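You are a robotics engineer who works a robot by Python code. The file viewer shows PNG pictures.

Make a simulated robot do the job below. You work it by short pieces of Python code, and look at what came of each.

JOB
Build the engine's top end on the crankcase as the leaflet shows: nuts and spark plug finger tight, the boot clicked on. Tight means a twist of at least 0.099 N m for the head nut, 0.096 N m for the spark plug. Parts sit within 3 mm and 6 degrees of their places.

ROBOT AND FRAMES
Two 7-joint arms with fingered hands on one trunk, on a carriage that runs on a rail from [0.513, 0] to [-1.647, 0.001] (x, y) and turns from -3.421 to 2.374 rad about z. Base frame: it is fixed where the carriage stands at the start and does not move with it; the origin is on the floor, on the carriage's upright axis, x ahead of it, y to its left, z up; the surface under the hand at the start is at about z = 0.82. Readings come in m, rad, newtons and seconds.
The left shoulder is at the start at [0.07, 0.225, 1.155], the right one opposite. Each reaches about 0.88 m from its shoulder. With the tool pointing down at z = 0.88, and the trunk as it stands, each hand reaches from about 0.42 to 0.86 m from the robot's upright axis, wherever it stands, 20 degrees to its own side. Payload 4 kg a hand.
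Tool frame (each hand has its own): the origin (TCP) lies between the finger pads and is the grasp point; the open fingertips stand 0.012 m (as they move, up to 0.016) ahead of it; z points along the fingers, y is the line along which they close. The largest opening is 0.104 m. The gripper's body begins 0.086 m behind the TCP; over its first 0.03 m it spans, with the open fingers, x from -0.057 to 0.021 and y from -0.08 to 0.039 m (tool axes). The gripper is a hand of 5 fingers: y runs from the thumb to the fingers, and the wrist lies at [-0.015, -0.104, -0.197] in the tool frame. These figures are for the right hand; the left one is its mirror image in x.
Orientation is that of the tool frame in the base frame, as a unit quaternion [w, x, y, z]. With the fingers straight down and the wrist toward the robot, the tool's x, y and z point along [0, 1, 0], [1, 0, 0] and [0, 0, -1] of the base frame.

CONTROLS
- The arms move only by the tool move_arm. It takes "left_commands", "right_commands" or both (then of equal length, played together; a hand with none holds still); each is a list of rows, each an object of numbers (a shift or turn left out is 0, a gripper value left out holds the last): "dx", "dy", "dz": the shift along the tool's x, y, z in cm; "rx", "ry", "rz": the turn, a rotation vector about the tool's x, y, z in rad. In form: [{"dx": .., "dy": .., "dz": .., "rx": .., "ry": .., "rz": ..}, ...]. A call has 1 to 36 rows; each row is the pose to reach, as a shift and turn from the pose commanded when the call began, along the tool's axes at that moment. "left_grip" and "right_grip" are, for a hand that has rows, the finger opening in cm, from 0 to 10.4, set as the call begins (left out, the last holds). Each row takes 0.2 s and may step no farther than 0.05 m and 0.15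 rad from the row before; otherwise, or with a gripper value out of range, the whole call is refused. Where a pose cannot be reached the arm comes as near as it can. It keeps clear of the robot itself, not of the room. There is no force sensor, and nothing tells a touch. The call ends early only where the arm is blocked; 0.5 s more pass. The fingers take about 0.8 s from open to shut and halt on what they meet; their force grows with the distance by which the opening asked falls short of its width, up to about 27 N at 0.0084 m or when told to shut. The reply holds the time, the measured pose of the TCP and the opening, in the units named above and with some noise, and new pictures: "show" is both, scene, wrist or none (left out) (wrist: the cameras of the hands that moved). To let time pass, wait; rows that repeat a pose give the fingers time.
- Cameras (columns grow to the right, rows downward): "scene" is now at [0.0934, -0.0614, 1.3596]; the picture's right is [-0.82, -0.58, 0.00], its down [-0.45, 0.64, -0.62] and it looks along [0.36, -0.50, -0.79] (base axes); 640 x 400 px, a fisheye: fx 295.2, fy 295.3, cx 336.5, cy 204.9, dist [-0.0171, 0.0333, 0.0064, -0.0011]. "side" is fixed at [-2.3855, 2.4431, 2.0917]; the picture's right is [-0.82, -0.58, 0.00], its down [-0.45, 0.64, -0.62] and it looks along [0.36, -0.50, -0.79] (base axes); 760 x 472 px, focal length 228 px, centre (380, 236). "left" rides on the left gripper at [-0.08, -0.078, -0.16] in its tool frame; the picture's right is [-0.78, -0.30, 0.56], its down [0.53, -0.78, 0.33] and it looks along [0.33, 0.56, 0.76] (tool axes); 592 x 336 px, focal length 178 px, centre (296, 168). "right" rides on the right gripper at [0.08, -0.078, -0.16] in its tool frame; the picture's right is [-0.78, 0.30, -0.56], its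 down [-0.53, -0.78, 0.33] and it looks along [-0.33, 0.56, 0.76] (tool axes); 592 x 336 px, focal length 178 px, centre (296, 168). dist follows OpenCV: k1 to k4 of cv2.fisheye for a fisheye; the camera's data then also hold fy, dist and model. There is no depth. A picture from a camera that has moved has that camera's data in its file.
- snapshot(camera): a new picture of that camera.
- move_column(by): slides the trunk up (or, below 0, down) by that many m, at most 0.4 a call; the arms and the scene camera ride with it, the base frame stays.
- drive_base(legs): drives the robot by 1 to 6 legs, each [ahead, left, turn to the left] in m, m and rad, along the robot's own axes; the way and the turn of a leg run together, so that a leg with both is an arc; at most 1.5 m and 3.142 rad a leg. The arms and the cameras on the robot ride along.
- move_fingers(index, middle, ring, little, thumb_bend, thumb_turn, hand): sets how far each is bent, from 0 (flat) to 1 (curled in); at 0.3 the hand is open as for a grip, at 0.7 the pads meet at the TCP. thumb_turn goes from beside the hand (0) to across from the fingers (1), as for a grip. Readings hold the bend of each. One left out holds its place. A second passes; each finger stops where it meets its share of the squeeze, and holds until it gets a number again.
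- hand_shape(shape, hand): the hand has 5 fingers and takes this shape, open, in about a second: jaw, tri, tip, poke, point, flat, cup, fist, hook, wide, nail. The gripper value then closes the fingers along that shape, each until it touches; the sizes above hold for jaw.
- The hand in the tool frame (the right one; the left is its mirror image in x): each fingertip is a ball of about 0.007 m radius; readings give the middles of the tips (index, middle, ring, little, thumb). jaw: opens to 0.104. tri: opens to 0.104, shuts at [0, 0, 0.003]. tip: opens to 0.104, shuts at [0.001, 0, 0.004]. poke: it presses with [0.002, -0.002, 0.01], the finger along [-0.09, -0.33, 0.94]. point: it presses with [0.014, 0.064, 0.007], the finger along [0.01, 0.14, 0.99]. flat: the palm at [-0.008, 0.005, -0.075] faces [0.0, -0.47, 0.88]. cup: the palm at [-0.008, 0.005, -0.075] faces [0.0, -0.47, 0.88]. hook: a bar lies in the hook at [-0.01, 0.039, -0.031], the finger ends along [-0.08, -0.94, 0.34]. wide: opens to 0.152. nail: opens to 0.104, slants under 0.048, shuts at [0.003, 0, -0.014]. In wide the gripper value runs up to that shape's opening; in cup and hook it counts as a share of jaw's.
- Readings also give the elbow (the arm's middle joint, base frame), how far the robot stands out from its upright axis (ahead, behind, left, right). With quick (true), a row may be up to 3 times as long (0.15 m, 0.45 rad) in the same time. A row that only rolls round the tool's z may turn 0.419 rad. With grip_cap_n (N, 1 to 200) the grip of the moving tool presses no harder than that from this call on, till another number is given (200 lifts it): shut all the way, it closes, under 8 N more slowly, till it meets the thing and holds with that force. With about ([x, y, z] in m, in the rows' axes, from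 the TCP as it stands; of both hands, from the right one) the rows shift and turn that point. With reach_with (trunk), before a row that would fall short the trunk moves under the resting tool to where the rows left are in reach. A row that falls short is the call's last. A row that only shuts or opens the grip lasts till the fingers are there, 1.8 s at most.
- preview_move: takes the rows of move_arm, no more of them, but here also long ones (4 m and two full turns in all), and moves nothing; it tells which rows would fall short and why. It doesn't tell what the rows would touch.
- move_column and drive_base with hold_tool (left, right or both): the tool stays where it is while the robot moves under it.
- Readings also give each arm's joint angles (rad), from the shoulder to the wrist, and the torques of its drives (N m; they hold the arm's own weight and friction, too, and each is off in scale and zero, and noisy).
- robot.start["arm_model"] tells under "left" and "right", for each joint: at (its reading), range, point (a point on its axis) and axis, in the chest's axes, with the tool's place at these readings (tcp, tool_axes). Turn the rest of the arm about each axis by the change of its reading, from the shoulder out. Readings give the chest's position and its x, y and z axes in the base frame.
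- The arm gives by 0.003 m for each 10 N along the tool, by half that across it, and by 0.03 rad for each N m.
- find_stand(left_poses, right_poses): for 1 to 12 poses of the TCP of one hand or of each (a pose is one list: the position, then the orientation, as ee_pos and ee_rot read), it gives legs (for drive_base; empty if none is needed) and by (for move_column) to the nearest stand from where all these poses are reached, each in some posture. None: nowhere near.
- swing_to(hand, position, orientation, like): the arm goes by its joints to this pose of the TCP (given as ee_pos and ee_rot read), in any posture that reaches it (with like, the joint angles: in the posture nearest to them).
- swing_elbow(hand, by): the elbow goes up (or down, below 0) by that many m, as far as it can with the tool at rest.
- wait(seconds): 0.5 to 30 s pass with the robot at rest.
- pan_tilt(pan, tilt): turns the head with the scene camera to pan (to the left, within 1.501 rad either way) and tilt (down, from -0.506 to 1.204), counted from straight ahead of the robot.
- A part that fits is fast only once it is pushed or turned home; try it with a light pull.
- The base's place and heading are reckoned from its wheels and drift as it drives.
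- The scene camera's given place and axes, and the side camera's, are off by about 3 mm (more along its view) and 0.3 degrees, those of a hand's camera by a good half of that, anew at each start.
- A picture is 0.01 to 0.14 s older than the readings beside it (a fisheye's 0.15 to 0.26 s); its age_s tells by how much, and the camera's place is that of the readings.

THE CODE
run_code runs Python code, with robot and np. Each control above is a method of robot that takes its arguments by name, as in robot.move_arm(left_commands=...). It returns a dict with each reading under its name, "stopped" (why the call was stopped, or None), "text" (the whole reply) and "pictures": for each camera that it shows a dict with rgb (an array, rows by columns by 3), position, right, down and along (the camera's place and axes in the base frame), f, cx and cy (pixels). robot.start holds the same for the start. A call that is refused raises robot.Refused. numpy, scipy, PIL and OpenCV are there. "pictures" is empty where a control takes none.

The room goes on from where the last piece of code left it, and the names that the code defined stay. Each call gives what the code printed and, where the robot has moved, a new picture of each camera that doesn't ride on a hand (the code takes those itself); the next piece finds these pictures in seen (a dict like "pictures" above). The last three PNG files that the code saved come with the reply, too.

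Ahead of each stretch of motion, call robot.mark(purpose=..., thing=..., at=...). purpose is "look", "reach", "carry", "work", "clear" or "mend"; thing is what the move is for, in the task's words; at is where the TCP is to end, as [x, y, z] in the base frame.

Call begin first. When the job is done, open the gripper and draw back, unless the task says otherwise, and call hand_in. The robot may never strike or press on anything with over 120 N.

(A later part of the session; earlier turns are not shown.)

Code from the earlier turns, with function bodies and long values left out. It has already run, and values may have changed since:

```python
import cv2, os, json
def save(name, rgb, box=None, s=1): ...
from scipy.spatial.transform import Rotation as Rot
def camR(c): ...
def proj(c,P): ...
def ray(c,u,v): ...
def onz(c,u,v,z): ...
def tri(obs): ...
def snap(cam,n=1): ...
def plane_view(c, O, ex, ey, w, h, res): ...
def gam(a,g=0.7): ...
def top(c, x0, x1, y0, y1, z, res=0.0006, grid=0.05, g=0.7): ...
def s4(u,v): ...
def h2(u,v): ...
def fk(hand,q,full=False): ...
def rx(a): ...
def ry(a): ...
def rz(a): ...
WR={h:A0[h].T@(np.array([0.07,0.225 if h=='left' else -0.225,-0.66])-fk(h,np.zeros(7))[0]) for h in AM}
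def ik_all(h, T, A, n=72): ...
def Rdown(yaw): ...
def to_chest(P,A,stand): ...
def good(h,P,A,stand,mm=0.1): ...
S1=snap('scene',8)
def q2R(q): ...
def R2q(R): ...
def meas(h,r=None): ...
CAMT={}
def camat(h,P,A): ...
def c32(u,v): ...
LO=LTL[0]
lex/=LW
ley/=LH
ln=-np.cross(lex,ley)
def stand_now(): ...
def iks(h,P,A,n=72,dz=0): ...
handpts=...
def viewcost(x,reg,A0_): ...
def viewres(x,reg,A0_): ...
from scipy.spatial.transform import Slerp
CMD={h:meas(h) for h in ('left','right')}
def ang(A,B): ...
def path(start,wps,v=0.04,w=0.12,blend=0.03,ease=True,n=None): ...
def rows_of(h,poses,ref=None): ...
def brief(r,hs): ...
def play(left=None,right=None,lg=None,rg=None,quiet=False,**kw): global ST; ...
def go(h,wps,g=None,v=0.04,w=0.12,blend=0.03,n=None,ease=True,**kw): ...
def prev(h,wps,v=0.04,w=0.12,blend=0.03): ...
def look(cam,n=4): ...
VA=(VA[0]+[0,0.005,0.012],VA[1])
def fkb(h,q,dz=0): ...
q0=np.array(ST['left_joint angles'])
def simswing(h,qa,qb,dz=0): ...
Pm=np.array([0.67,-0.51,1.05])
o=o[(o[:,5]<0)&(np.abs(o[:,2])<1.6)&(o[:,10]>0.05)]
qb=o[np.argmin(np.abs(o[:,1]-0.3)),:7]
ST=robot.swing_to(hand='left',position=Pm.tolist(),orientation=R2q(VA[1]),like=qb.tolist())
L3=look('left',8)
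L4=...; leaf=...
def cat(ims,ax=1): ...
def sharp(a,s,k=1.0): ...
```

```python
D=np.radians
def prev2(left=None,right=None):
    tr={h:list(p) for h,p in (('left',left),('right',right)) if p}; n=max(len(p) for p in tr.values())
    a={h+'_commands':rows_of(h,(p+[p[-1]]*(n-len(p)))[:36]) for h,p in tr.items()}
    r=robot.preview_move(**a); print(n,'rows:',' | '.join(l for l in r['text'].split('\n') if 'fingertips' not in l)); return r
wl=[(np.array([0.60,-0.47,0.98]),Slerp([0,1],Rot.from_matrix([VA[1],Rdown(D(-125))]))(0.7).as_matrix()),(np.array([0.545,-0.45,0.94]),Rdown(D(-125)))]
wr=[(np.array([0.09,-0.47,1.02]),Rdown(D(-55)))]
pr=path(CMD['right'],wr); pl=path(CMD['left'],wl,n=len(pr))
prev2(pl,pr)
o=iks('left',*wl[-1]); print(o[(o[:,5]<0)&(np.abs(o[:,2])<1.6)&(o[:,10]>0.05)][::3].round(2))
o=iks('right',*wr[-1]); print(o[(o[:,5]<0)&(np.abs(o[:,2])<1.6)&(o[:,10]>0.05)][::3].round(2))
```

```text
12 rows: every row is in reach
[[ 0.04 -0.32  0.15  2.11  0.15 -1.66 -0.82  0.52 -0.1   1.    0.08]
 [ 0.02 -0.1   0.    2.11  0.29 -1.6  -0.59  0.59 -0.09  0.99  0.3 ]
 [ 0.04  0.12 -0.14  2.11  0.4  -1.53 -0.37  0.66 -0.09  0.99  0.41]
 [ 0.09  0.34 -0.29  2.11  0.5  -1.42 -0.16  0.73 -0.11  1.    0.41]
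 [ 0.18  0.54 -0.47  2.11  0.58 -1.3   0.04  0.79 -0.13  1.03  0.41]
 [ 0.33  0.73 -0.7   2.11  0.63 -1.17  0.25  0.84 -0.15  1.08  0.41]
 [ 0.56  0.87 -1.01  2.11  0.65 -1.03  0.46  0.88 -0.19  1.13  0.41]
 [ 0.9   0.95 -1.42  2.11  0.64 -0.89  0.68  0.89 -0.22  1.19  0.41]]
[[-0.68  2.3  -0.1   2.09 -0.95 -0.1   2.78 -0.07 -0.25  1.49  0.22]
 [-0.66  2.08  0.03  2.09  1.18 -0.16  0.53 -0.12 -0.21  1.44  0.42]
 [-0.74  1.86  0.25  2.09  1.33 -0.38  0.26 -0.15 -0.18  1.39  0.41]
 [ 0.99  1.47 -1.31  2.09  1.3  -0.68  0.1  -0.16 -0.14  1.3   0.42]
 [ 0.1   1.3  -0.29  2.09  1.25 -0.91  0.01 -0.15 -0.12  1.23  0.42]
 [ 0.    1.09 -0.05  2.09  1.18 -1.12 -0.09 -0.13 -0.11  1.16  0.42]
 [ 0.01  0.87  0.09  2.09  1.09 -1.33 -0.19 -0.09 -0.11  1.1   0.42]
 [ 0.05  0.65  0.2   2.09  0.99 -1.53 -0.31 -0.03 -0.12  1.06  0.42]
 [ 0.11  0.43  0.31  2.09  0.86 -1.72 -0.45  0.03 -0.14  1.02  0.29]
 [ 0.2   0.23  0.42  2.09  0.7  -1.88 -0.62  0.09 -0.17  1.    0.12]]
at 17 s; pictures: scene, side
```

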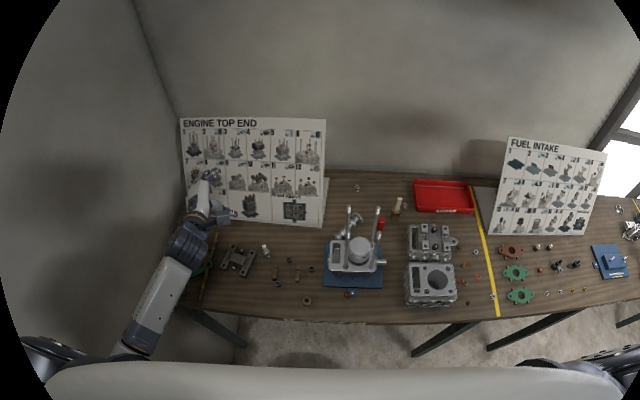

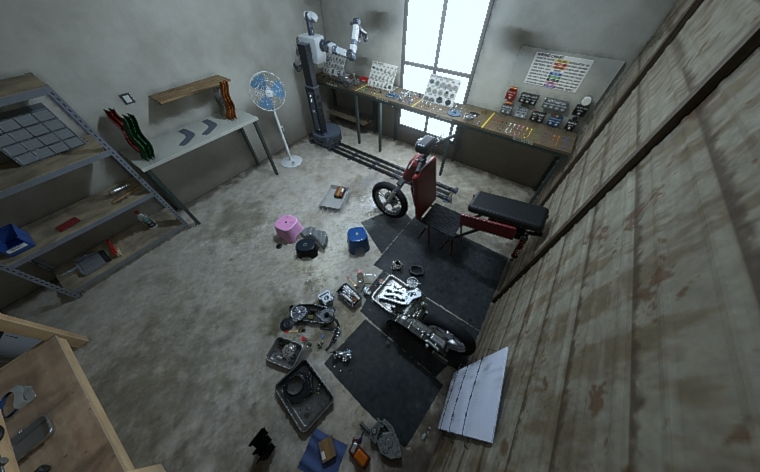

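```python
robot.mark(purpose="reach", thing="dowel pin", at=[0.538,-0.458,0.83])
play(pl,pr)
L5=look('left',12); R3=look('right',12); S3=look('scene',6)
save('a.png',L5['rgb'],None,2.5); save('b.png',R3['rgb'],None,2.5)
```

```text
t 18.7 stopped: stopped in row 6 (left hand): the arm was blocked; the commanded pose is now the measured one chest [0.3954, -0.0018, 1.3258]
  left [ 0.6585 -0.529   0.971 ] err mm [113.5 -79.   31. ] deg [-22.77  24.63  41.46] gap 0.104 q [-0.016, 0.822, -0.421, 2.054, -0.079, -0.668, 1.236] 
    tq [6.6, 8.56, 7.1, 5.69, -0.4, 0.94, -0.06] elb [0.8677, -0.0644, 1.0889]
  right [-0.0634 -0.4032  1.2629] err mm [-153.4   66.8  242.9] deg [ -0.07   0.22 -23.86] gap 0.1036 q [-0.061, 1.211, 0.855, 2.049, 1.471, -1.78, 0.094] 
    tq [4.58, 15.33, 5.5, 1.73, -0.03, 0.77, 0.19] elb [-0.1499, -0.0956, 1.2207]
at 19 s; pictures: scene, side, a.png, b.png
```

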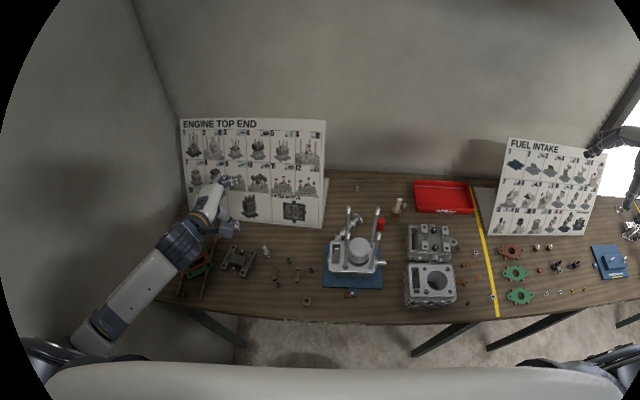

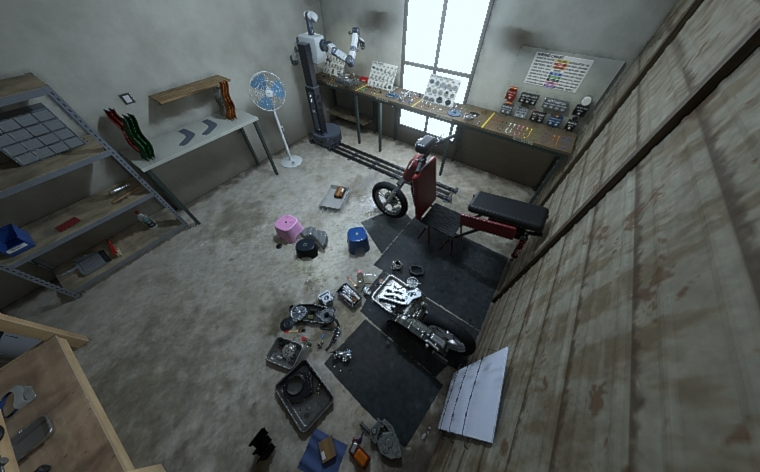

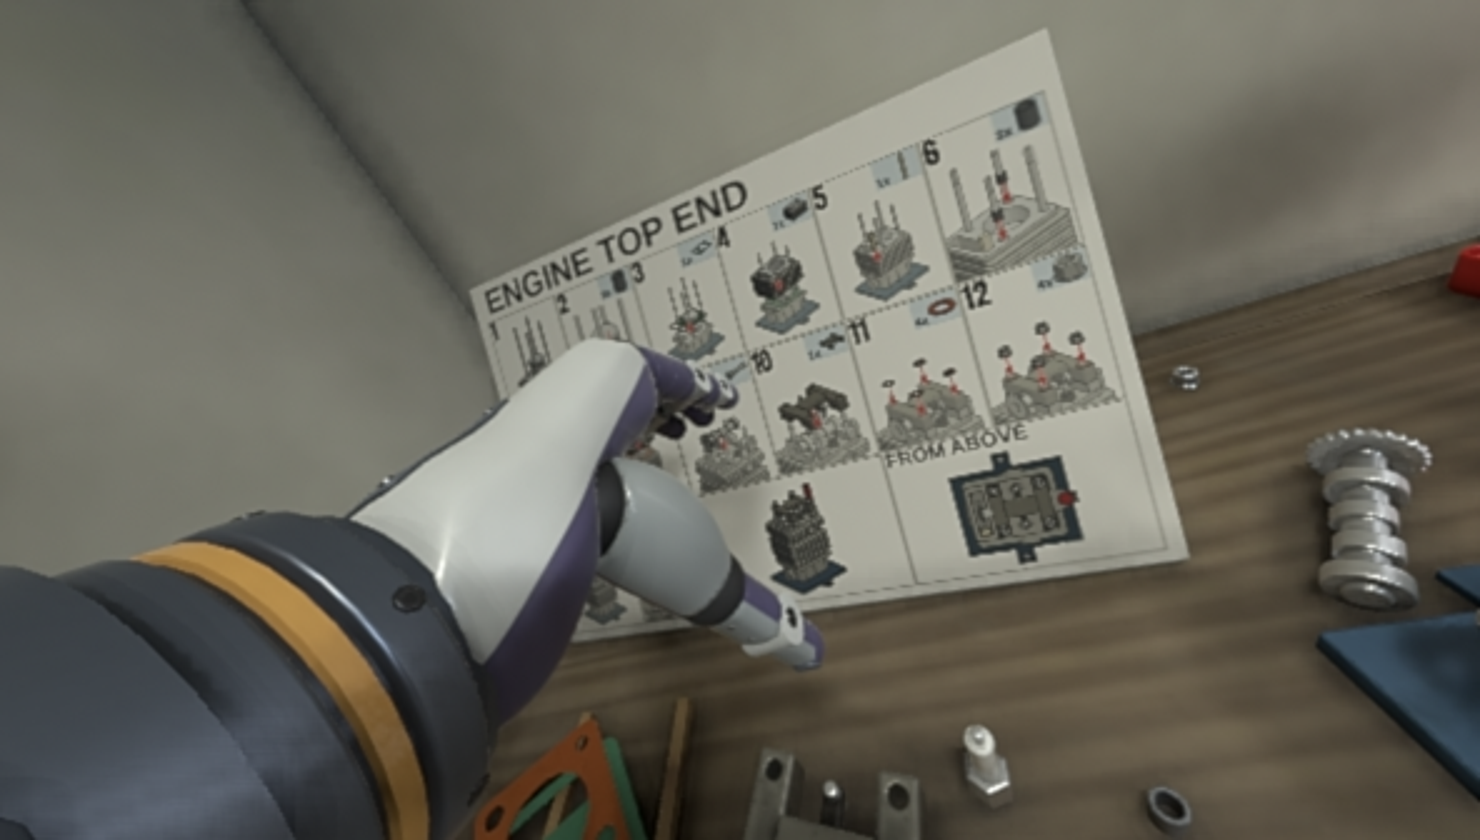

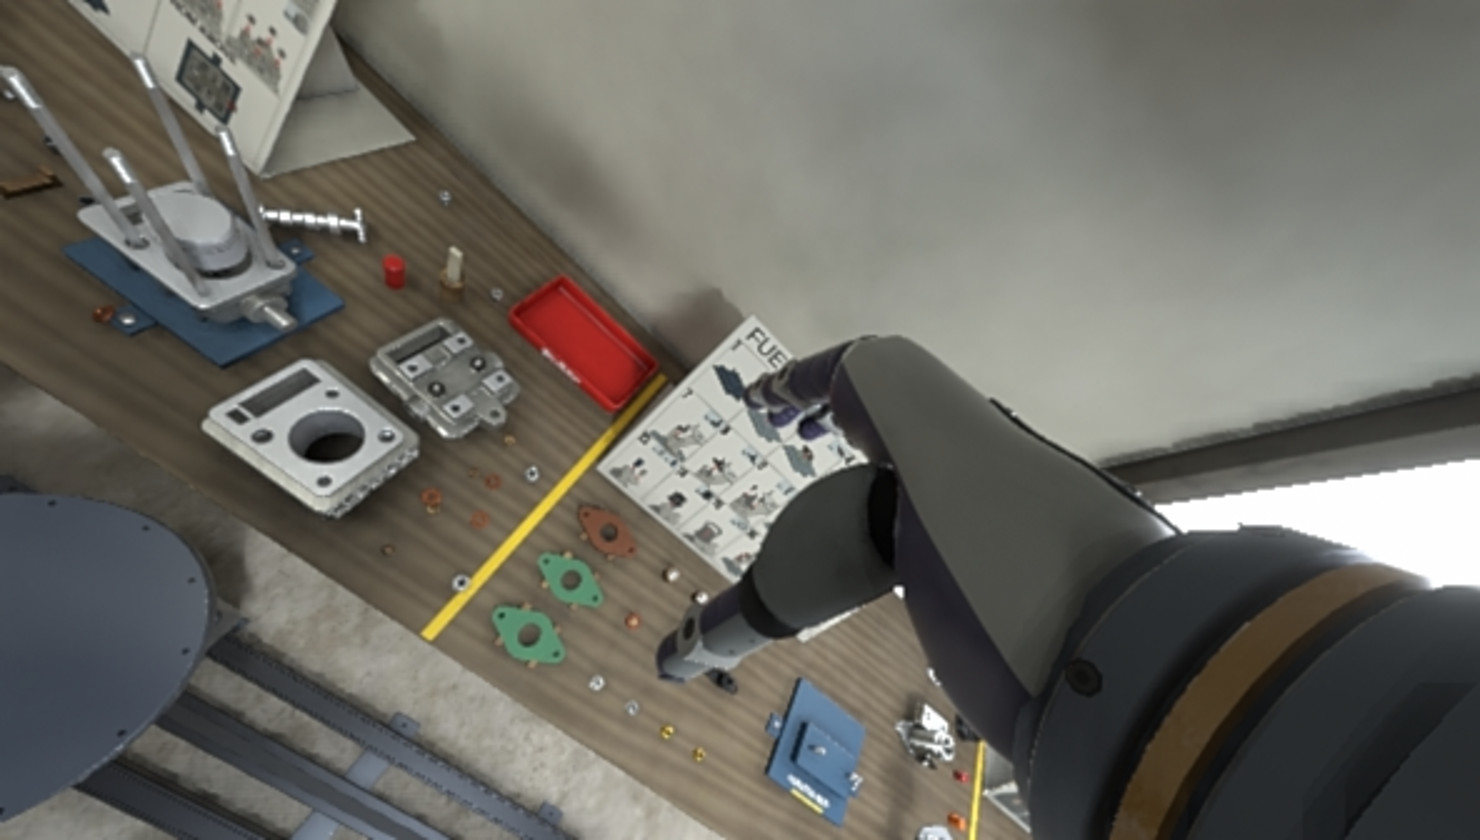

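```python
print(L5['position'])
robot.mark(purpose="mend", thing="stand: more room for the left elbow at the wall", at=[0.535,-0.529,0.971])
ST=robot.drive_base(legs=[[0,-0.125,0]])
def sync(*hs):
    for h in hs or ('left','right'): CMD[h]=meas(h)
sync(); brief(ST,['left','right']); print(ST['robot x, y, heading'])
L6=look('left',12); R4=look('right',12); S4=look('scene',8)
save('a.png',L6['rgb'],None,2.5)
```

```text
[ 0.6057 -0.3881  1.0958]
t 20.6 stopped: None chest [0.2702, -0.0001, 1.3263]
  left [ 0.5336 -0.5268  0.9729] err mm [0. 0. 0.] deg [0. 0. 0.] gap 0.104 q [-0.017, 0.824, -0.419, 2.058, -0.079, -0.67, 1.236] 
    tq [7.16, 8.59, 6.78, 5.27, -0.4, 1.1, -0.06] elb [0.7429, -0.0665, 1.0882]
  right [-0.1899 -0.402   1.2629] err mm [0. 0. 0.] deg [0. 0. 0.] gap 0.1036 q [-0.061, 1.211, 0.855, 2.049, 1.471, -1.782, 0.093] 
    tq [4.62, 15.59, 5.79, 1.84, -0.07, 0.82, 0.16] elb [-0.2764, -0.0976, 1.2194]
[0.2698, -0.0009, -1.528]
at 21 s; pictures: scene, side, a.png
```

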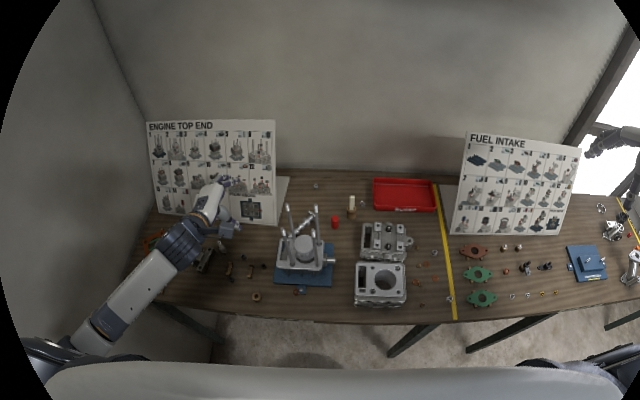

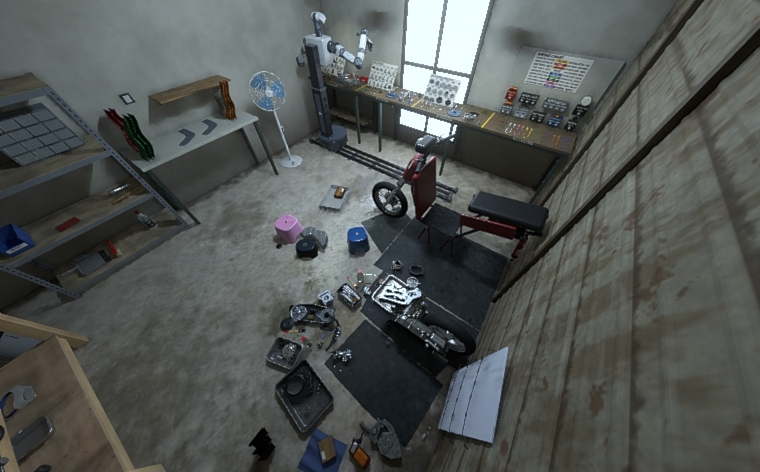

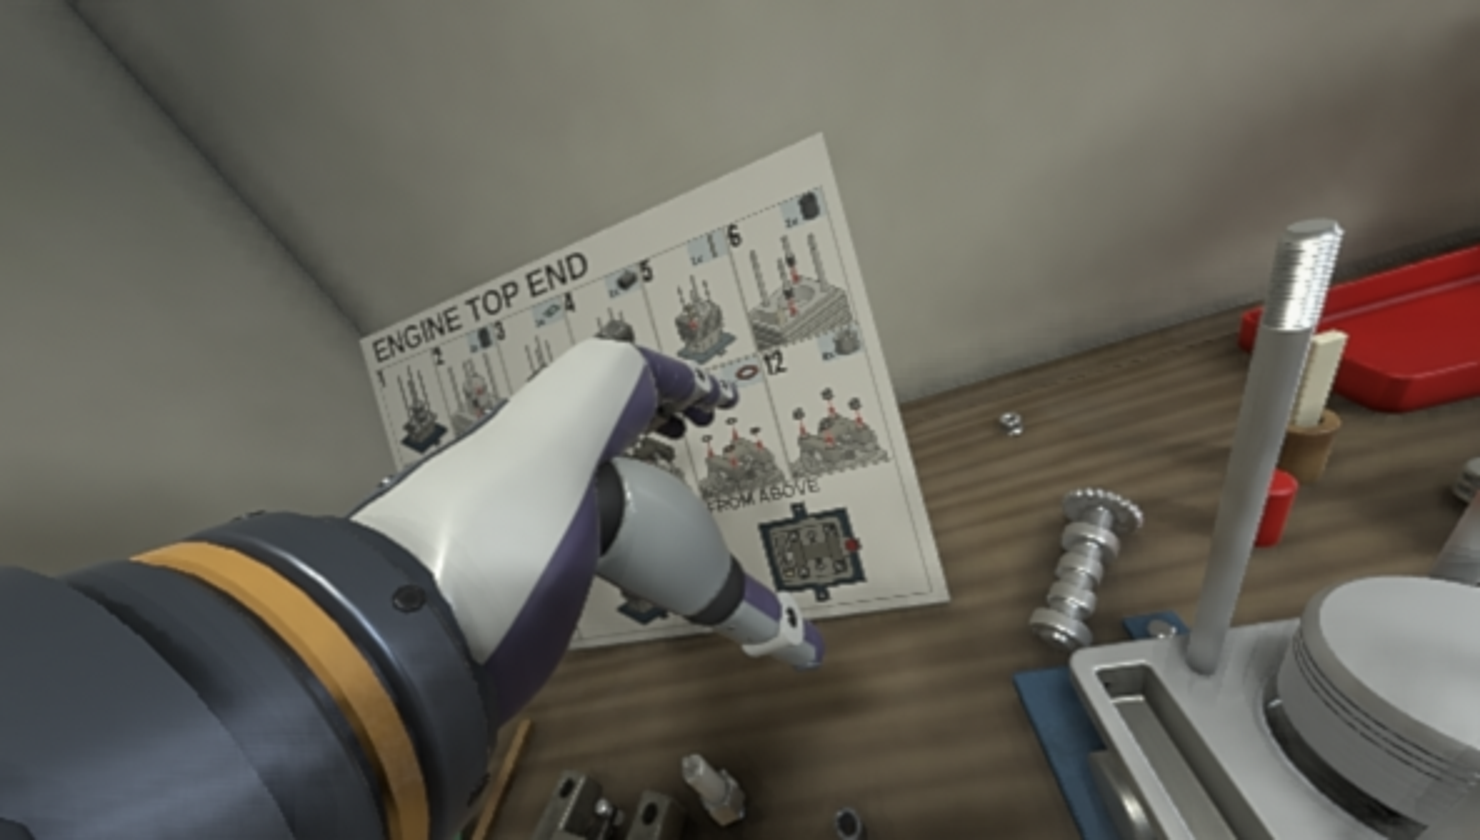

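```python
def natural(h,P,A,dz=0,q2=None):
    o=iks(h,P,A,dz=dz)
    if len(o): o=o[(o[:,5]<0.3)&(np.abs(o[:,2])<1.8)&(np.abs(o[:,4])<2.2)&(o[:,0]>-0.8)]
    return o
def viewpose(h,C,target,uv,roll):
    d=np.asarray(target)-C; d=d/np.linalg.norm(d)
    e=np.array([(uv[0]-296)/178.5,(uv[1]-168)/178.5,1]); e/=np.linalg.norm(e)
    def fr(z,up):
        x=np.cross(z,up); x/=np.linalg.norm(x); return np.stack([x,np.cross(z,x),z],1)
    Rc=fr(d,np.array([0,0,1.]))@rz(roll)@fr(e,np.array([0,-1.,0])).T
    p,R=CAMT[h]; A=Rc@R.T; return np.asarray(C)-A@p,A
STUD=np.array([[0.387,-0.4187,1.047],[0.387,-0.478,1.047],[0.327,-0.4187,1.047],[0.327,-0.478,1.047]])
for C in ([0.13,-0.41,1.09],):
  for uv in ((150,120),(150,170)):
    for roll in (-60,-30,0,30,60):
        P,A=viewpose('right',np.array(C),[0.357,-0.448,1.047],uv,D(roll)); o=natural('right',P,A)
        c=camat('right',P,A)
        print(uv,roll,P.round(3),'z',A[:,2].round(2),'wr',(P+A@WR['right']).round(2),'n',len(o),o[np.argmax(o[:,10]),:7].round(2) if len(o) else '',proj(c,[[0.387,-0.419,1.047],[0.327,-0.478,1.047],[0.387,-0.419,0.88],[0.327,-0.478,0.88]]).round(0).tolist())
```

```text
(150, 120) -60 [ 0.26  -0.55   1.134] z [ 0.71 -0.6  -0.37] wr [ 0.05 -0.47  1.13] n 15 [ 0.35  0.54 -0.47  1.83  2.11 -0.61 -1.85] [[134.0, 87.0], [168.0, 156.0], [-127.0, 155.0], [-100.0, 262.0]]
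(150, 120) -30 [ 0.244 -0.567  1.067] z [ 0.7  -0.42 -0.57] wr [ 0.04 -0.47  1.1 ] n 21 [ 0.84  0.86 -1.31  1.74  0.5   0.3   0.5 ] [[115.0, 94.0], [185.0, 146.0], [2.0, 231.0], [78.0, 282.0]]
(150, 120) 0 [ 0.234 -0.549  1.   ] z [ 0.73 -0.17 -0.66] wr [ 0.04 -0.46  1.06] n 29 [ 0.96  0.87 -1.58  1.71  1.    0.25  0.51] [[106.0, 109.0], [194.0, 130.0], [115.0, 246.0], [185.0, 258.0]]
(150, 120) 30 [ 0.233 -0.499  0.95 ] z [ 0.78  0.09 -0.62] wr [ 0.04 -0.43  1.04] n 29 [ 0.98  0.88 -1.71  1.75  1.33  0.14  0.64] [[109.0, 128.0], [192.0, 112.0], [192.0, 228.0], [246.0, 218.0]]
(150, 120) 60 [ 0.241 -0.432  0.93 ] z [ 0.84  0.29 -0.45] wr [ 0.05 -0.39  1.03] n 29 [ 0.91  0.92 -1.71  1.85  0.9  -0.03  1.5 ] [[124.0, 143.0], [179.0, 94.0], [239.0, 195.0], [278.0, 171.0]]
(150, 170) -60 [ 0.277 -0.525  1.147] z [ 0.84 -0.45 -0.29] wr [ 0.06 -0.48  1.12] n 13 [ 0.31  0.33 -0.29  1.76  2.07 -0.94 -1.81] [[135.0, 141.0], [168.0, 204.0], [-135.0, 244.0], [-136.0, 368.0]]
(150, 170) -30 [ 0.262 -0.554  1.092] z [ 0.84 -0.35 -0.42] wr [ 0.05 -0.48  1.08] n 13 [ 0.28  0.39 -0.36  1.68  2.1  -0.72 -1.45] [[116.0, 150.0], [185.0, 191.0], [-13.0, 312.0], [67.0, 364.0]]
(150, 170) 0 [ 0.25  -0.551  1.029] z [ 0.85 -0.19 -0.49] wr [ 0.05 -0.46  1.04] n 20 [ 0.58  0.77 -1.08  1.67  0.24  0.3   1.14] [[107.0, 166.0], [193.0, 174.0], [112.0, 312.0], [188.0, 315.0]]
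(150, 170) 30 [ 0.246 -0.517  0.974] z [ 0.88 -0.03 -0.47] wr [ 0.05 -0.42  1.02] n 31 [ 0.84  0.86 -1.57  1.73  1.38  0.29  0.6 ] [[110.0, 183.0], [191.0, 157.0], [196.0, 278.0], [252.0, 259.0]]
(150, 170) 60 [ 0.25  -0.461  0.944] z [ 0.92  0.1  -0.38] wr [ 0.06 -0.38  1.02] n 27 [ 0.88  0.89 -1.71  1.86  2.17  0.22  0.29] [[124.0, 196.0], [178.0, 142.0], [243.0, 234.0], [280.0, 203.0]]
at 21 s; pictures: none, as the robot has not moved
```

```python
for C,uv,roll in [([0.15,-0.40,1.12],(150,70),-20),([0.15,-0.40,1.13],(150,50),-20),([0.16,-0.40,1.14],(130,50),-30)]:
    P,A=viewpose('right',np.array(C),[0.357,-0.448,1.047],uv,D(roll)); o=natural('right',P,A); c=camat('right',P,A)
    print(uv,roll,P.round(3),'z',A[:,2].round(2),'y',A[:,1].round(2),'wr',(P+A@WR['right']).round(2),'n',len(o),o[np.argmin(np.abs(o[:,1]-1.05)),:7].round(2),proj(c,[[0.387,-0.419,1.047],[0.327,-0.478,1.047],[0.387,-0.419,0.88],[0.327,-0.478,0.88]]).round(0).tolist())
RV=viewpose('right',np.array([0.15,-0.40,1.12]),[0.357,-0.448,1.047],(150,70),D(-20))
wl=[(np.array([0.545,-0.455,0.92]),Rdown(D(-125)))]
pr=path(CMD['right'],[(np.array([0.06,-0.50,1.10]),Slerp([0,1],Rot.from_matrix([CMD['right'][1],RV[1]]))(0.6).as_matrix()),RV]); pl=path(CMD['left'],wl,n=len(pr))
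for P,A in pl[::3]: print(P,camat('left',P,A)['position'])
_=prev2(pl,pr)
```

```text
(150, 70) -20 [ 0.218 -0.563  1.037] z [ 0.42 -0.38 -0.82] y [ 0.66 -0.49  0.57] wr [ 0.06 -0.45  1.14] n 26 [ 1.1   0.93 -1.57  1.91 -0.03 -0.19  1.21] [[103.0, 33.0], [192.0, 103.0], [53.0, 170.0], [126.0, 211.0]]
(150, 50) -20 [ 0.205 -0.563  1.037] z [ 0.32 -0.38 -0.87] y [ 0.7  -0.52  0.49] wr [ 0.06 -0.45  1.16] n 25 [ 1.15  0.94 -1.57  1.95  0.34 -0.3   0.84] [[102.0, 7.0], [192.0, 87.0], [57.0, 143.0], [128.0, 188.0]]
(130, 50) -30 [ 0.215 -0.577  1.077] z [ 0.29 -0.53 -0.8 ] y [ 0.75 -0.4   0.53] wr [ 0.07 -0.44  1.18] n 25 [ 1.19  0.93 -1.57  2.    0.12 -0.36  0.9 ] [[83.0, -3.0], [171.0, 96.0], [-15.0, 125.0], [69.0, 189.0]]
[ 0.534  -0.524   0.9709] [ 0.4834 -0.3834  1.0958]
[ 0.5367 -0.5075  0.9587] [ 0.4965 -0.3711  1.0919]
[ 0.5393 -0.4909  0.9465] [ 0.5078 -0.3612  1.0883]
[ 0.5419 -0.4743  0.9342] [ 0.5169 -0.3533  1.0849]
[ 0.5446 -0.4578  0.922 ] [ 0.5236 -0.3471  1.081 ]
14 rows: every row is in reach
at 21 s; pictures: scene, side
```

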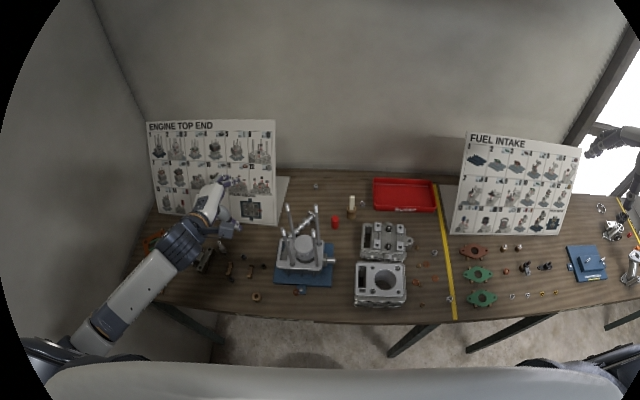

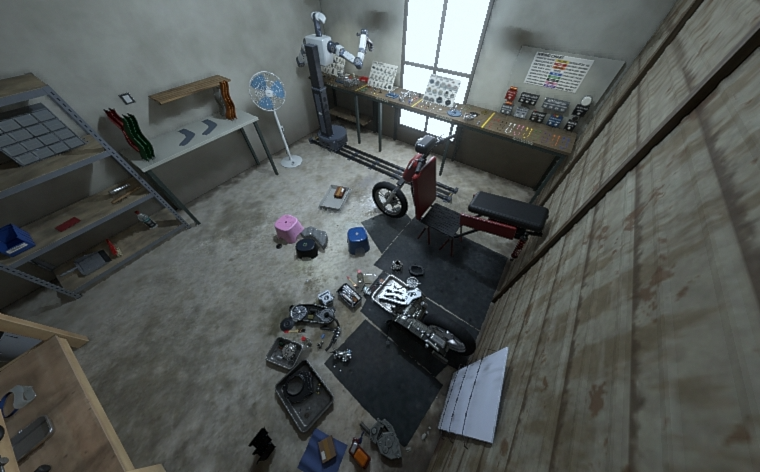

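```python
robot.mark(purpose="reach", thing="dowel pin", at=[0.538,-0.458,0.83])
ST=robot.hand_shape(shape='tri',hand='left')
RV=(RV[0]+[-0.015,0,0],RV[1])
pr=path(CMD['right'],[(np.array([0.06,-0.50,1.10]),Slerp([0,1],Rot.from_matrix([CMD['right'][1],RV[1]]))(0.6).as_matrix()),RV]); pl=path(CMD['left'],wl,n=len(pr))
r=play(pl,pr,lg=3.6)
print(r['left_fingertips'],r['left_bend'])
L7=look('left',12); R5=look('right',12); S5=look('scene',6)
save('a.png',L7['rgb'],None,2.5); save('b.png',R5['rgb'],None,2.5)
```

```text
t 24.9 stopped: None chest [0.2693, 0.0014, 1.3264]
  left [ 0.5438 -0.4558  0.9202] err mm [-1.2 -0.8  0.2] deg [ 0.11 -0.03 -0.02] gap 0.0372 q [0.571, 1.175, -1.056, 1.974, 0.967, -0.679, 0.178] 
    tq [8.73, 8.03, 8.24, 2.63, -0.01, 0.96, 0.0] elb [0.8075, -0.1356, 1.2081]
  right [ 0.2029 -0.5648  1.0371] err mm [-0.4 -1.4  0.3] deg [ 0.19  0.05 -0.  ] gap 0.1036 q [0.302, 0.56, -0.428, 1.904, 1.086, -0.705, -0.461] 
    tq [10.68, 4.67, 5.23, 7.01, 0.26, 1.16, 0.18] elb [-0.1209, -0.1903, 1.0511]
[[-0.009, 0.0253, 0.0037], [0.0086, 0.025, 0.0032], [0.025, -0.0067, -0.0544], [0.0371, -0.0081, -0.0609], [-0.0002, -0.0258, 0.003]] [0.56, 0.57, 0.95, 0.96, 0.55, 1.0]
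at 25 s; pictures: scene, side, a.png, b.png
```

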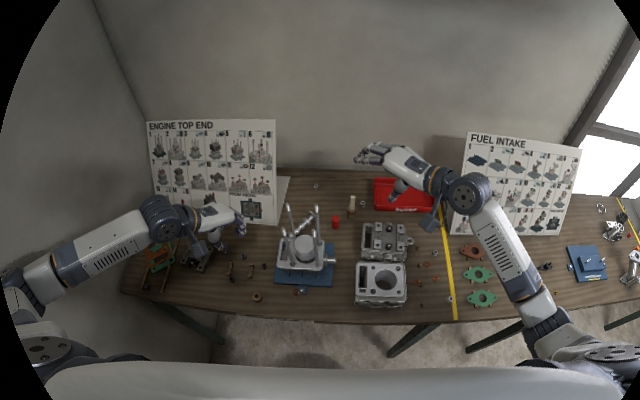

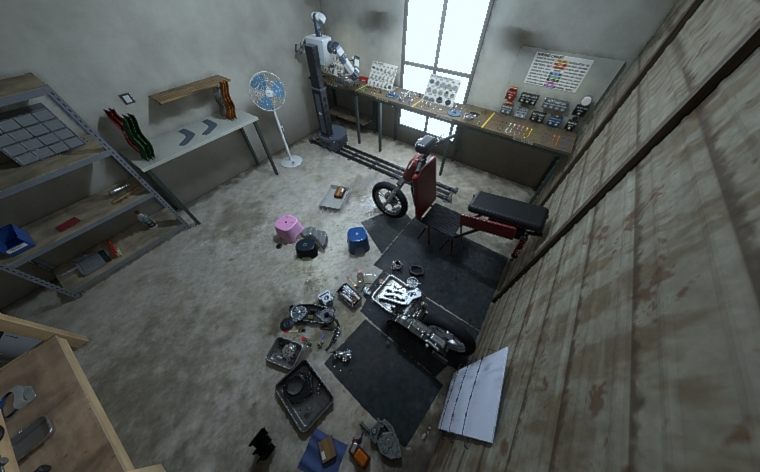

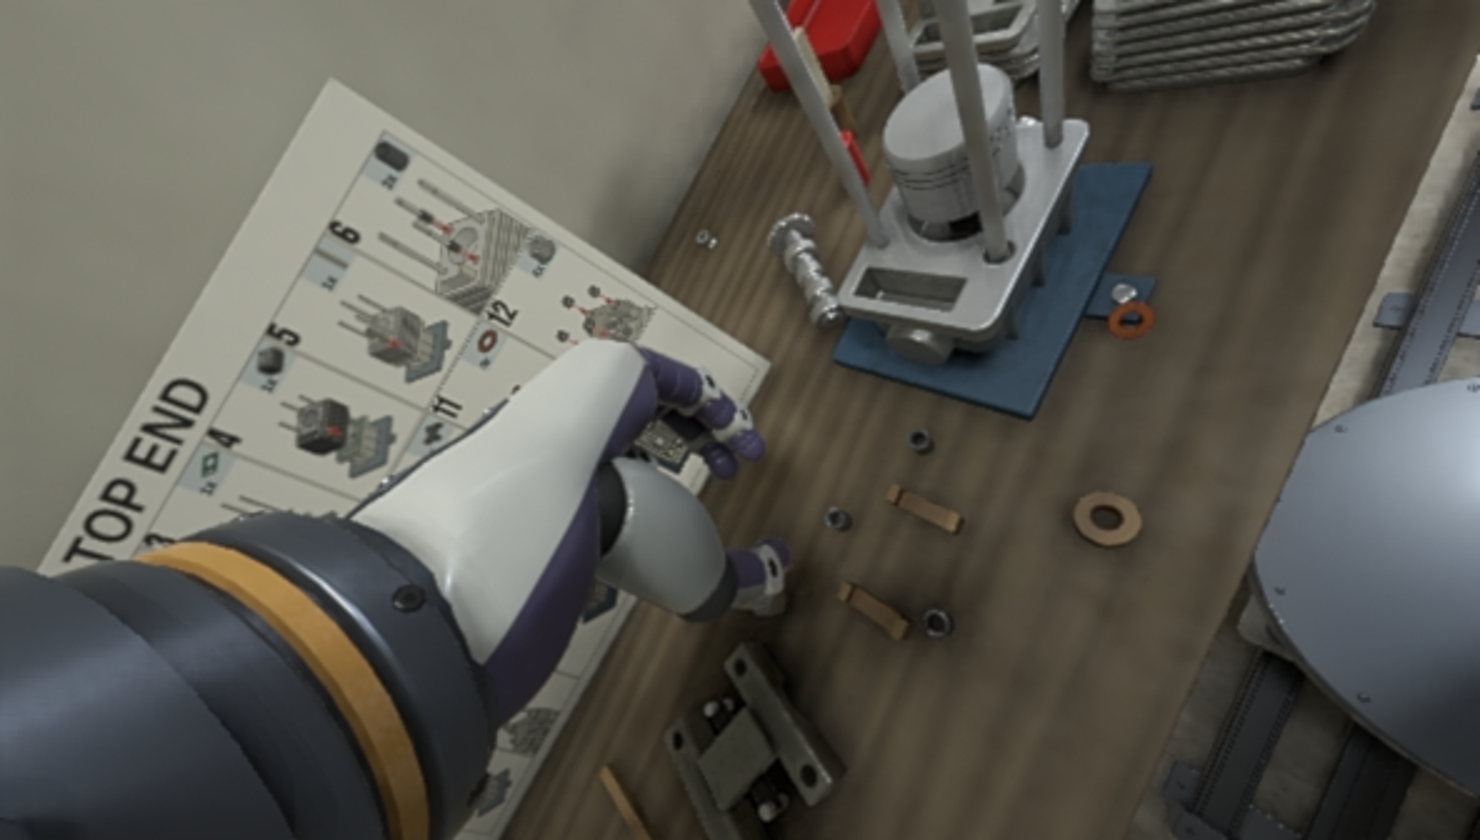

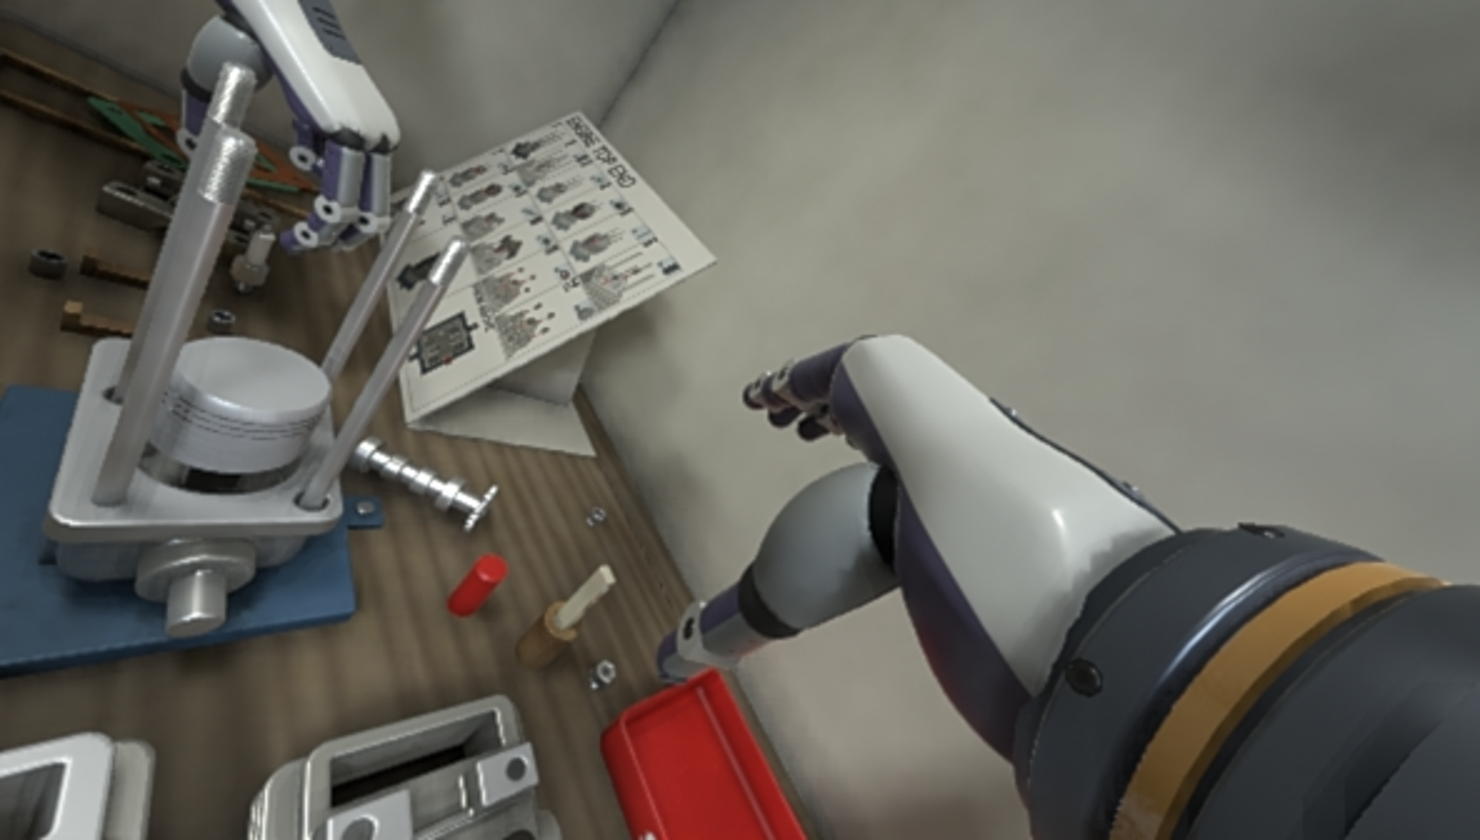

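```python
def zoom(c,T,half=0.02,size=400,up=(0,0,1),g=0.8,hh=None):
    T=np.asarray(T,float); z=T-c['position']; dist=np.linalg.norm(z); z=z/dist
    up=np.array(up,float)
    if abs(z@up)>0.97: up=np.array([0,-1.,0])
    x=np.cross(z,up); x/=np.linalg.norm(x); y=np.cross(z,x)
    W=size; H=size if hh is None else int(size*hh/half); f=size/2/half*dist
    v=dict(position=np.array(c['position']),right=x,down=y,along=z,f=f,cx=(W-1)/2,cy=(H-1)/2)
    uu,vv=np.meshgrid(np.arange(W),np.arange(H))
    P=c['position']+z+((uu-v['cx'])/f)[...,None]*x+((vv-v['cy'])/f)[...,None]*y
    uv=proj(c,P).astype(np.float32)
    v['rgb']=gam(np.clip(cv2.remap(np.asarray(c['rgb'],np.float32),uv[...,0],uv[...,1],cv2.INTER_LANCZOS4),0,255),g).astype(np.uint8).copy()
    return v
def circ(C,r,ax=(0,0,1),n=48):
    ax=np.array(ax,float); ax/=np.linalg.norm(ax); a=np.cross(ax,[1,0,0] if abs(ax[0])<0.9 else [0,1,0]); a/=np.linalg.norm(a); b=np.cross(ax,a)
    t=np.linspace(0,2*np.pi,n+1); return np.asarray(C)+r*(np.cos(t)[:,None]*a+np.sin(t)[:,None]*b)
def draw(v,P,col=(0,255,0),dots=False):
    uv=proj(v,np.asarray(P))
    if dots:
        for p in uv.reshape(-1,2): cv2.circle(v['rgb'],(int(round(p[0]*16)),int(round(p[1]*16))),16,col,-1,cv2.LINE_AA,4)
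    else: cv2.polylines(v['rgb'],[np.round(uv*16).astype(np.int32)],False,col,1,cv2.LINE_AA,4)
def drawcyl(v,C0,C1,r,col=(0,255,0),ends=True):
    C0=np.asarray(C0,float);C1=np.asarray(C1,float); ax=C1-C0; s=np.cross(ax,C0-v['position']); s/=np.linalg.norm(s)
    if ends: draw(v,circ(C0,r,ax),col,True); draw(v,circ(C1,r,ax),col,True)
    for k in (-1,1): draw(v,np.linspace(C0+k*r*s,C1+k*r*s,12),col,True)
def ticks(v,step=50):
    im=v['rgb']
    for u in range(0,im.shape[1],step):
        cv2.line(im,(u,0),(u,5),(255,255,0),1); cv2.putText(im,str(u),(u+2,14),cv2.FONT_HERSHEY_PLAIN,0.7,(255,255,0),1)
    for w in range(step,im.shape[0],step):
        cv2.line(im,(0,w),(5,w),(255,255,0),1); cv2.putText(im,str(w),(7,w+4),cv2.FONT_HERSHEY_PLAIN,0.7,(255,255,0),1)
    return v
def grid(vs,nc,name='a.png'):
    ims=[v['rgb'] if isinstance(v,dict) else v for v in vs]
    save(name,cat([cat(ims[i:i+nc]) for i in range(0,len(ims),nc)],0))
def h25(u,v): return (u/2.5-0.3,v/2.5-0.3)
for nm,obs in [('studB top',[(L6,1313,229),(R5,427,175)]),('studB foot',[(L6,1204,660),(L7,878,240)]),('studA foot',[(L7,997,253),(R5,117,395)]),('studC foot',[(L7,1052,138),(R5,108,495)]),('dow1',[(L6,848,824),(L7,838,517),(R5,223,317)]),('dow3',[(L7,937,621),(R5,49,258)]),('nut',[(L6,1010,420),(L7,703,237),(R5,598,514)]),('leaf BR',[(L6,949,601),(L7,771,364),(R5,408,425)]),('leafTR',[(L6,821,132),(L7,331,77),(R5,717,260)]),('bolt',[(L6,1161,628),(R5,365,508)])]:
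    print(nm,tri([(c,*h25(u,v)) for c,u,v in obs]))
vs=[zoom(L6,[0.387,-0.478,1.04],0.02),zoom(L7,[0.387,-0.419,0.88],0.02),zoom(R5,[0.327,-0.478,0.88],0.02),zoom(L7,[0.56,-0.388,0.828],0.02),zoom(L5,[0.538,-0.458,0.828],0.02),zoom(R5,[0.327,-0.419,1.04],0.02)]
grid([ticks(v) for v in vs],3)
```

```text
studB top (array([ 0.3918, -0.4776,  1.0437]), [[1.2, 2.4], [1.0, -0.4]])
studB foot (array([ 0.3898, -0.4814,  0.8898]), [[-1.9, -0.8], [0.9, -0.5]])
studA foot (array([ 0.3889, -0.4187,  0.884 ]), [[4.5, 0.3], [6.6, -0.4]])
studC foot (array([ 0.3288, -0.4204,  0.8859]), [[3.4, -0.2], [5.8, -0.8]])
dow1 (array([ 0.5336, -0.4554,  0.8353]), [[1.2, 1.7], [0.3, 0.7], [1.9, -0.1]])
dow3 (array([ 0.5525, -0.3856,  0.8347]), [[2.7, 1.1], [3.6, 0.4]])
nut (array([ 0.3597, -0.7124,  0.8281]), [[0.3, 0.1], [0.2, 0.3], [0.4, -0.3]])
leaf BR (array([ 0.4578, -0.5621,  0.8247]), [[0.5, 0.1], [0.5, 0.5], [0.8, -0.3]])
leafTR (array([ 0.4505, -0.71  ,  1.0843]), [[0.3, -0.6], [-2.3, -0.9], [-0.7, 0.9]])
bolt (array([ 0.3682, -0.5241,  0.8275]), [[1.3, 1.9], [1.6, -0.4]])
at 25 s; pictures: a.png
```

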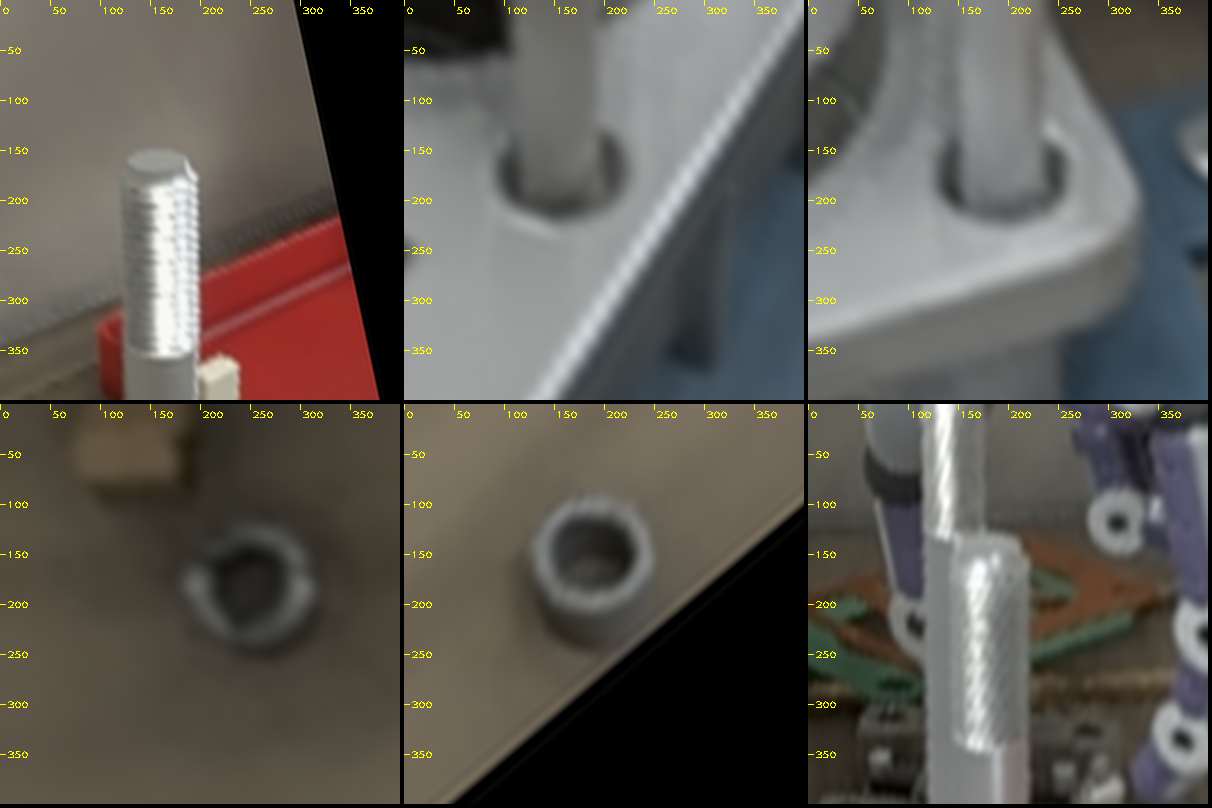

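```python
# register all pictures with their stand
def reg(p,cam,stand,st):
    p['cam']=cam; p['stand']=stand
    if 'raw' not in p: p['raw']=(np.array(p['position'],float),camR(p))
    p['gray']=np.asarray(p['rgb'],np.float32).mean(2)
    return p
ALL={}
for nm,stand in [('L0',0),('R0',0),('S0',0),('L1',1),('R1',1),('S1',1),('L2',1),('R2',1),('S2',1),('L3',1),('L4',1),('L5',1),('R3',1),('S3',1),('L6',2),('R4',2),('S4',2),('L7',2),('R5',2),('S5',2)]:
    ALL[nm]=reg(globals()[nm],{'L':'left','R':'right','S':'scene'}[nm[0]],stand,None); ALL[nm]['name']=nm
def patch(c,P,e1,e2,half,n):
    t=np.linspace(-half,half,n); G=P+t[None,:,None]*e1+t[:,None,None]*e2
    uv=proj(c,G).astype(np.float32); H,W=c['gray'].shape
    if ((G[n//2,n//2]-c['position'])@c['along'])<0.02: return None
    if uv[...,0].min()<0 or uv[...,1].min()<0 or uv[...,0].max()>W-1 or uv[...,1].max()>H-1: return None
    return cv2.remap(c['gray'],uv[...,0],uv[...,1],cv2.INTER_CUBIC)
def foot(c,P,e1,e2):
    uv=proj(c,P); J=np.stack([proj(c,P+e1*1e-3)-uv,proj(c,P+e2*1e-3)-uv],1); return 1e-3/np.linalg.svd(J,compute_uv=False)[1],J
def track(F,pics,srch=0.008,thr=0.85,maxfoot=0.0035):
    obs=[]
    P,e1,e2,half=F['P'],F['e1'],F['e2'],F['half']; n=41; res=2*half/(n-1); m=int(np.ceil(srch/res))
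    ref=F['ref']; T=patch(ref,P,e1,e2,half*1.5,61)
    if T is None: return obs
    f0,J0=foot(ref,P,e1,e2); obs.append((ref,proj(ref,P),1.0))
    for c in pics:
        if c is ref: continue
        f1,J=foot(c,P,e1,e2)
        if f1>maxfoot or f1>half/3.5: continue
        I=patch(c,P,e1,e2,half+m*res,n+2*m)
        if I is None: continue
        s=0.6*np.sqrt(abs(f1*f1-f0*f0))/res
        Tb=cv2.GaussianBlur(T,(0,0),s) if f1>f0 and s>0.3 else T
        Ib=cv2.GaussianBlur(I,(0,0),s) if f1<f0 and s>0.3 else I
        M=cv2.matchTemplate(Ib,np.ascontiguousarray(Tb[10:-10,10:-10]),cv2.TM_CCOEFF_NORMED)
        i,j=np.unravel_index(np.argmax(M),M.shape)
        if M[i,j]<thr or i in(0,2*m) or j in(0,2*m): continue
        g=np.array([M[i,j+1]-M[i,j-1],M[i+1,j]-M[i-1,j]])/2
        Hs=np.array([[M[i,j+1]+M[i,j-1]-2*M[i,j],(M[i+1,j+1]+M[i-1,j-1]-M[i+1,j-1]-M[i-1,j+1])/4],[0,M[i+1,j]+M[i-1,j]-2*M[i,j]]]); Hs[1,0]=Hs[0,1]
        ev=np.linalg.eigvalsh(-Hs)
        if ev[0]<0.12*ev[1]: continue
        d=-np.linalg.solve(Hs,g)
        obs.append((c,proj(c,P+(j-m+d[0])*res*e1+(i-m+d[1])*res*e2),float(M[i,j])))
    return obs
FE=[]
ex=np.array([1.,0,0]); ey=np.array([0,1.,0]); ez=np.array([0,0,1.])
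for a in np.arange(0.04,0.41,0.033):
    for b in np.arange(0.03,0.28,0.033):
        FE.append(dict(P=LO+lex*a+ley*b,e1=lex,e2=ley,half=0.016,ref=L4 if (a>0.16 or b<0.09) else L6))
# flat features on the bench
for P,ref,half in [((0.38,-0.368,0.826),L7,0.012),((0.479,-0.343,0.835),L7,0.014),((0.445,-0.388,0.83),L7,0.01),((0.445,-0.51,0.83),L7,0.01),((0.292,-0.388,0.83),L7,0.01),((0.292,-0.51,0.83),R5,0.01),((0.368,-0.524,0.828),R5,0.01),
   ((0.179,-0.348,0.905),R3,0.012),((0.12,-0.348,0.905),R3,0.012),((0.179,-0.41,0.905),R3,0.012),((0.12,-0.41,0.905),R3,0.012),((0.205,-0.35,0.905),R3,0.012),
   ((0.075,-0.405,0.826),R3,0.012),((0.042,-0.457,0.826),R3,0.012),((0.022,-0.415,0.826),R3,0.012),((-0.012,-0.355,0.83),R3,0.012),((0.013,-0.49,0.83),R3,0.012),
   ((0.42,-0.425,0.885),L7,0.01),((0.42,-0.475,0.885),L7,0.01),((0.65,-0.40,0.845),L7,0.012),((0.64,-0.46,0.845),L7,0.012),((0.70,-0.48,0.845),L7,0.012),((0.553,-0.386,0.835),L7,0.01),((0.533,-0.455,0.835),L7,0.01),((0.475,-0.432,0.835),L7,0.01)]:
    FE.append(dict(P=np.array(P),e1=ex,e2=ey,half=half,ref=ref))
for x in np.arange(-0.06,-0.16,-0.02):
    for y in (-0.36,-0.42,-0.48): FE.append(dict(P=np.array([x,y,0.832]),e1=ex,e2=ey,half=0.018,ref=R3))
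for F in FE: F['obs']=track(F,ALL.values())
from collections import Counter
print(Counter(o[0]['name'] for F in FE if len(F['obs'])>1 for o in F['obs']))
print([len(F['obs']) for F in FE])
```

```text
Counter({'S1': 65, 'L4': 61, 'L5': 55, 'S3': 55, 'S2': 54, 'L3': 53, 'S5': 43, 'L6': 41, 'S4': 36, 'L7': 30, 'R3': 27, 'R2': 22, 'R1': 22, 'R4': 17, 'S0': 13, 'R0': 8, 'L2': 3, 'L1': 3, 'R5': 2, 'L0': 2})
[3, 4, 2, 1, 1, 1, 1, 1, 5, 5, 3, 1, 1, 1, 1, 2, 5, 6, 1, 1, 1, 1, 1, 1, 6, 7, 1, 1, 1, 1, 1, 1, 8, 8, 6, 5, 5, 4, 4, 1, 9, 9, 9, 8, 5, 6, 6, 5, 9, 9, 9, 8, 7, 6, 6, 6, 10, 9, 9, 9, 7, 7, 6, 1, 2, 11, 11, 9, 7, 5, 10, 1, 11, 12, 11, 11, 10, 11, 11, 5, 2, 11, 12, 11, 11, 11, 12, 5, 0, 0, 0, 0, 0, 0, 0, 0, 5, 3, 1, 3, 2, 4, 2, 4, 2, 7, 4, 4, 1, 4, 1, 4, 3, 8, 3, 0, 2, 3, 1, 1, 1, 6, 5, 4, 6, 6, 2, 7, 6, 2, 6, 6, 3, 5, 4, 3]
at 25 s; pictures: none, as the robot has not moved
```

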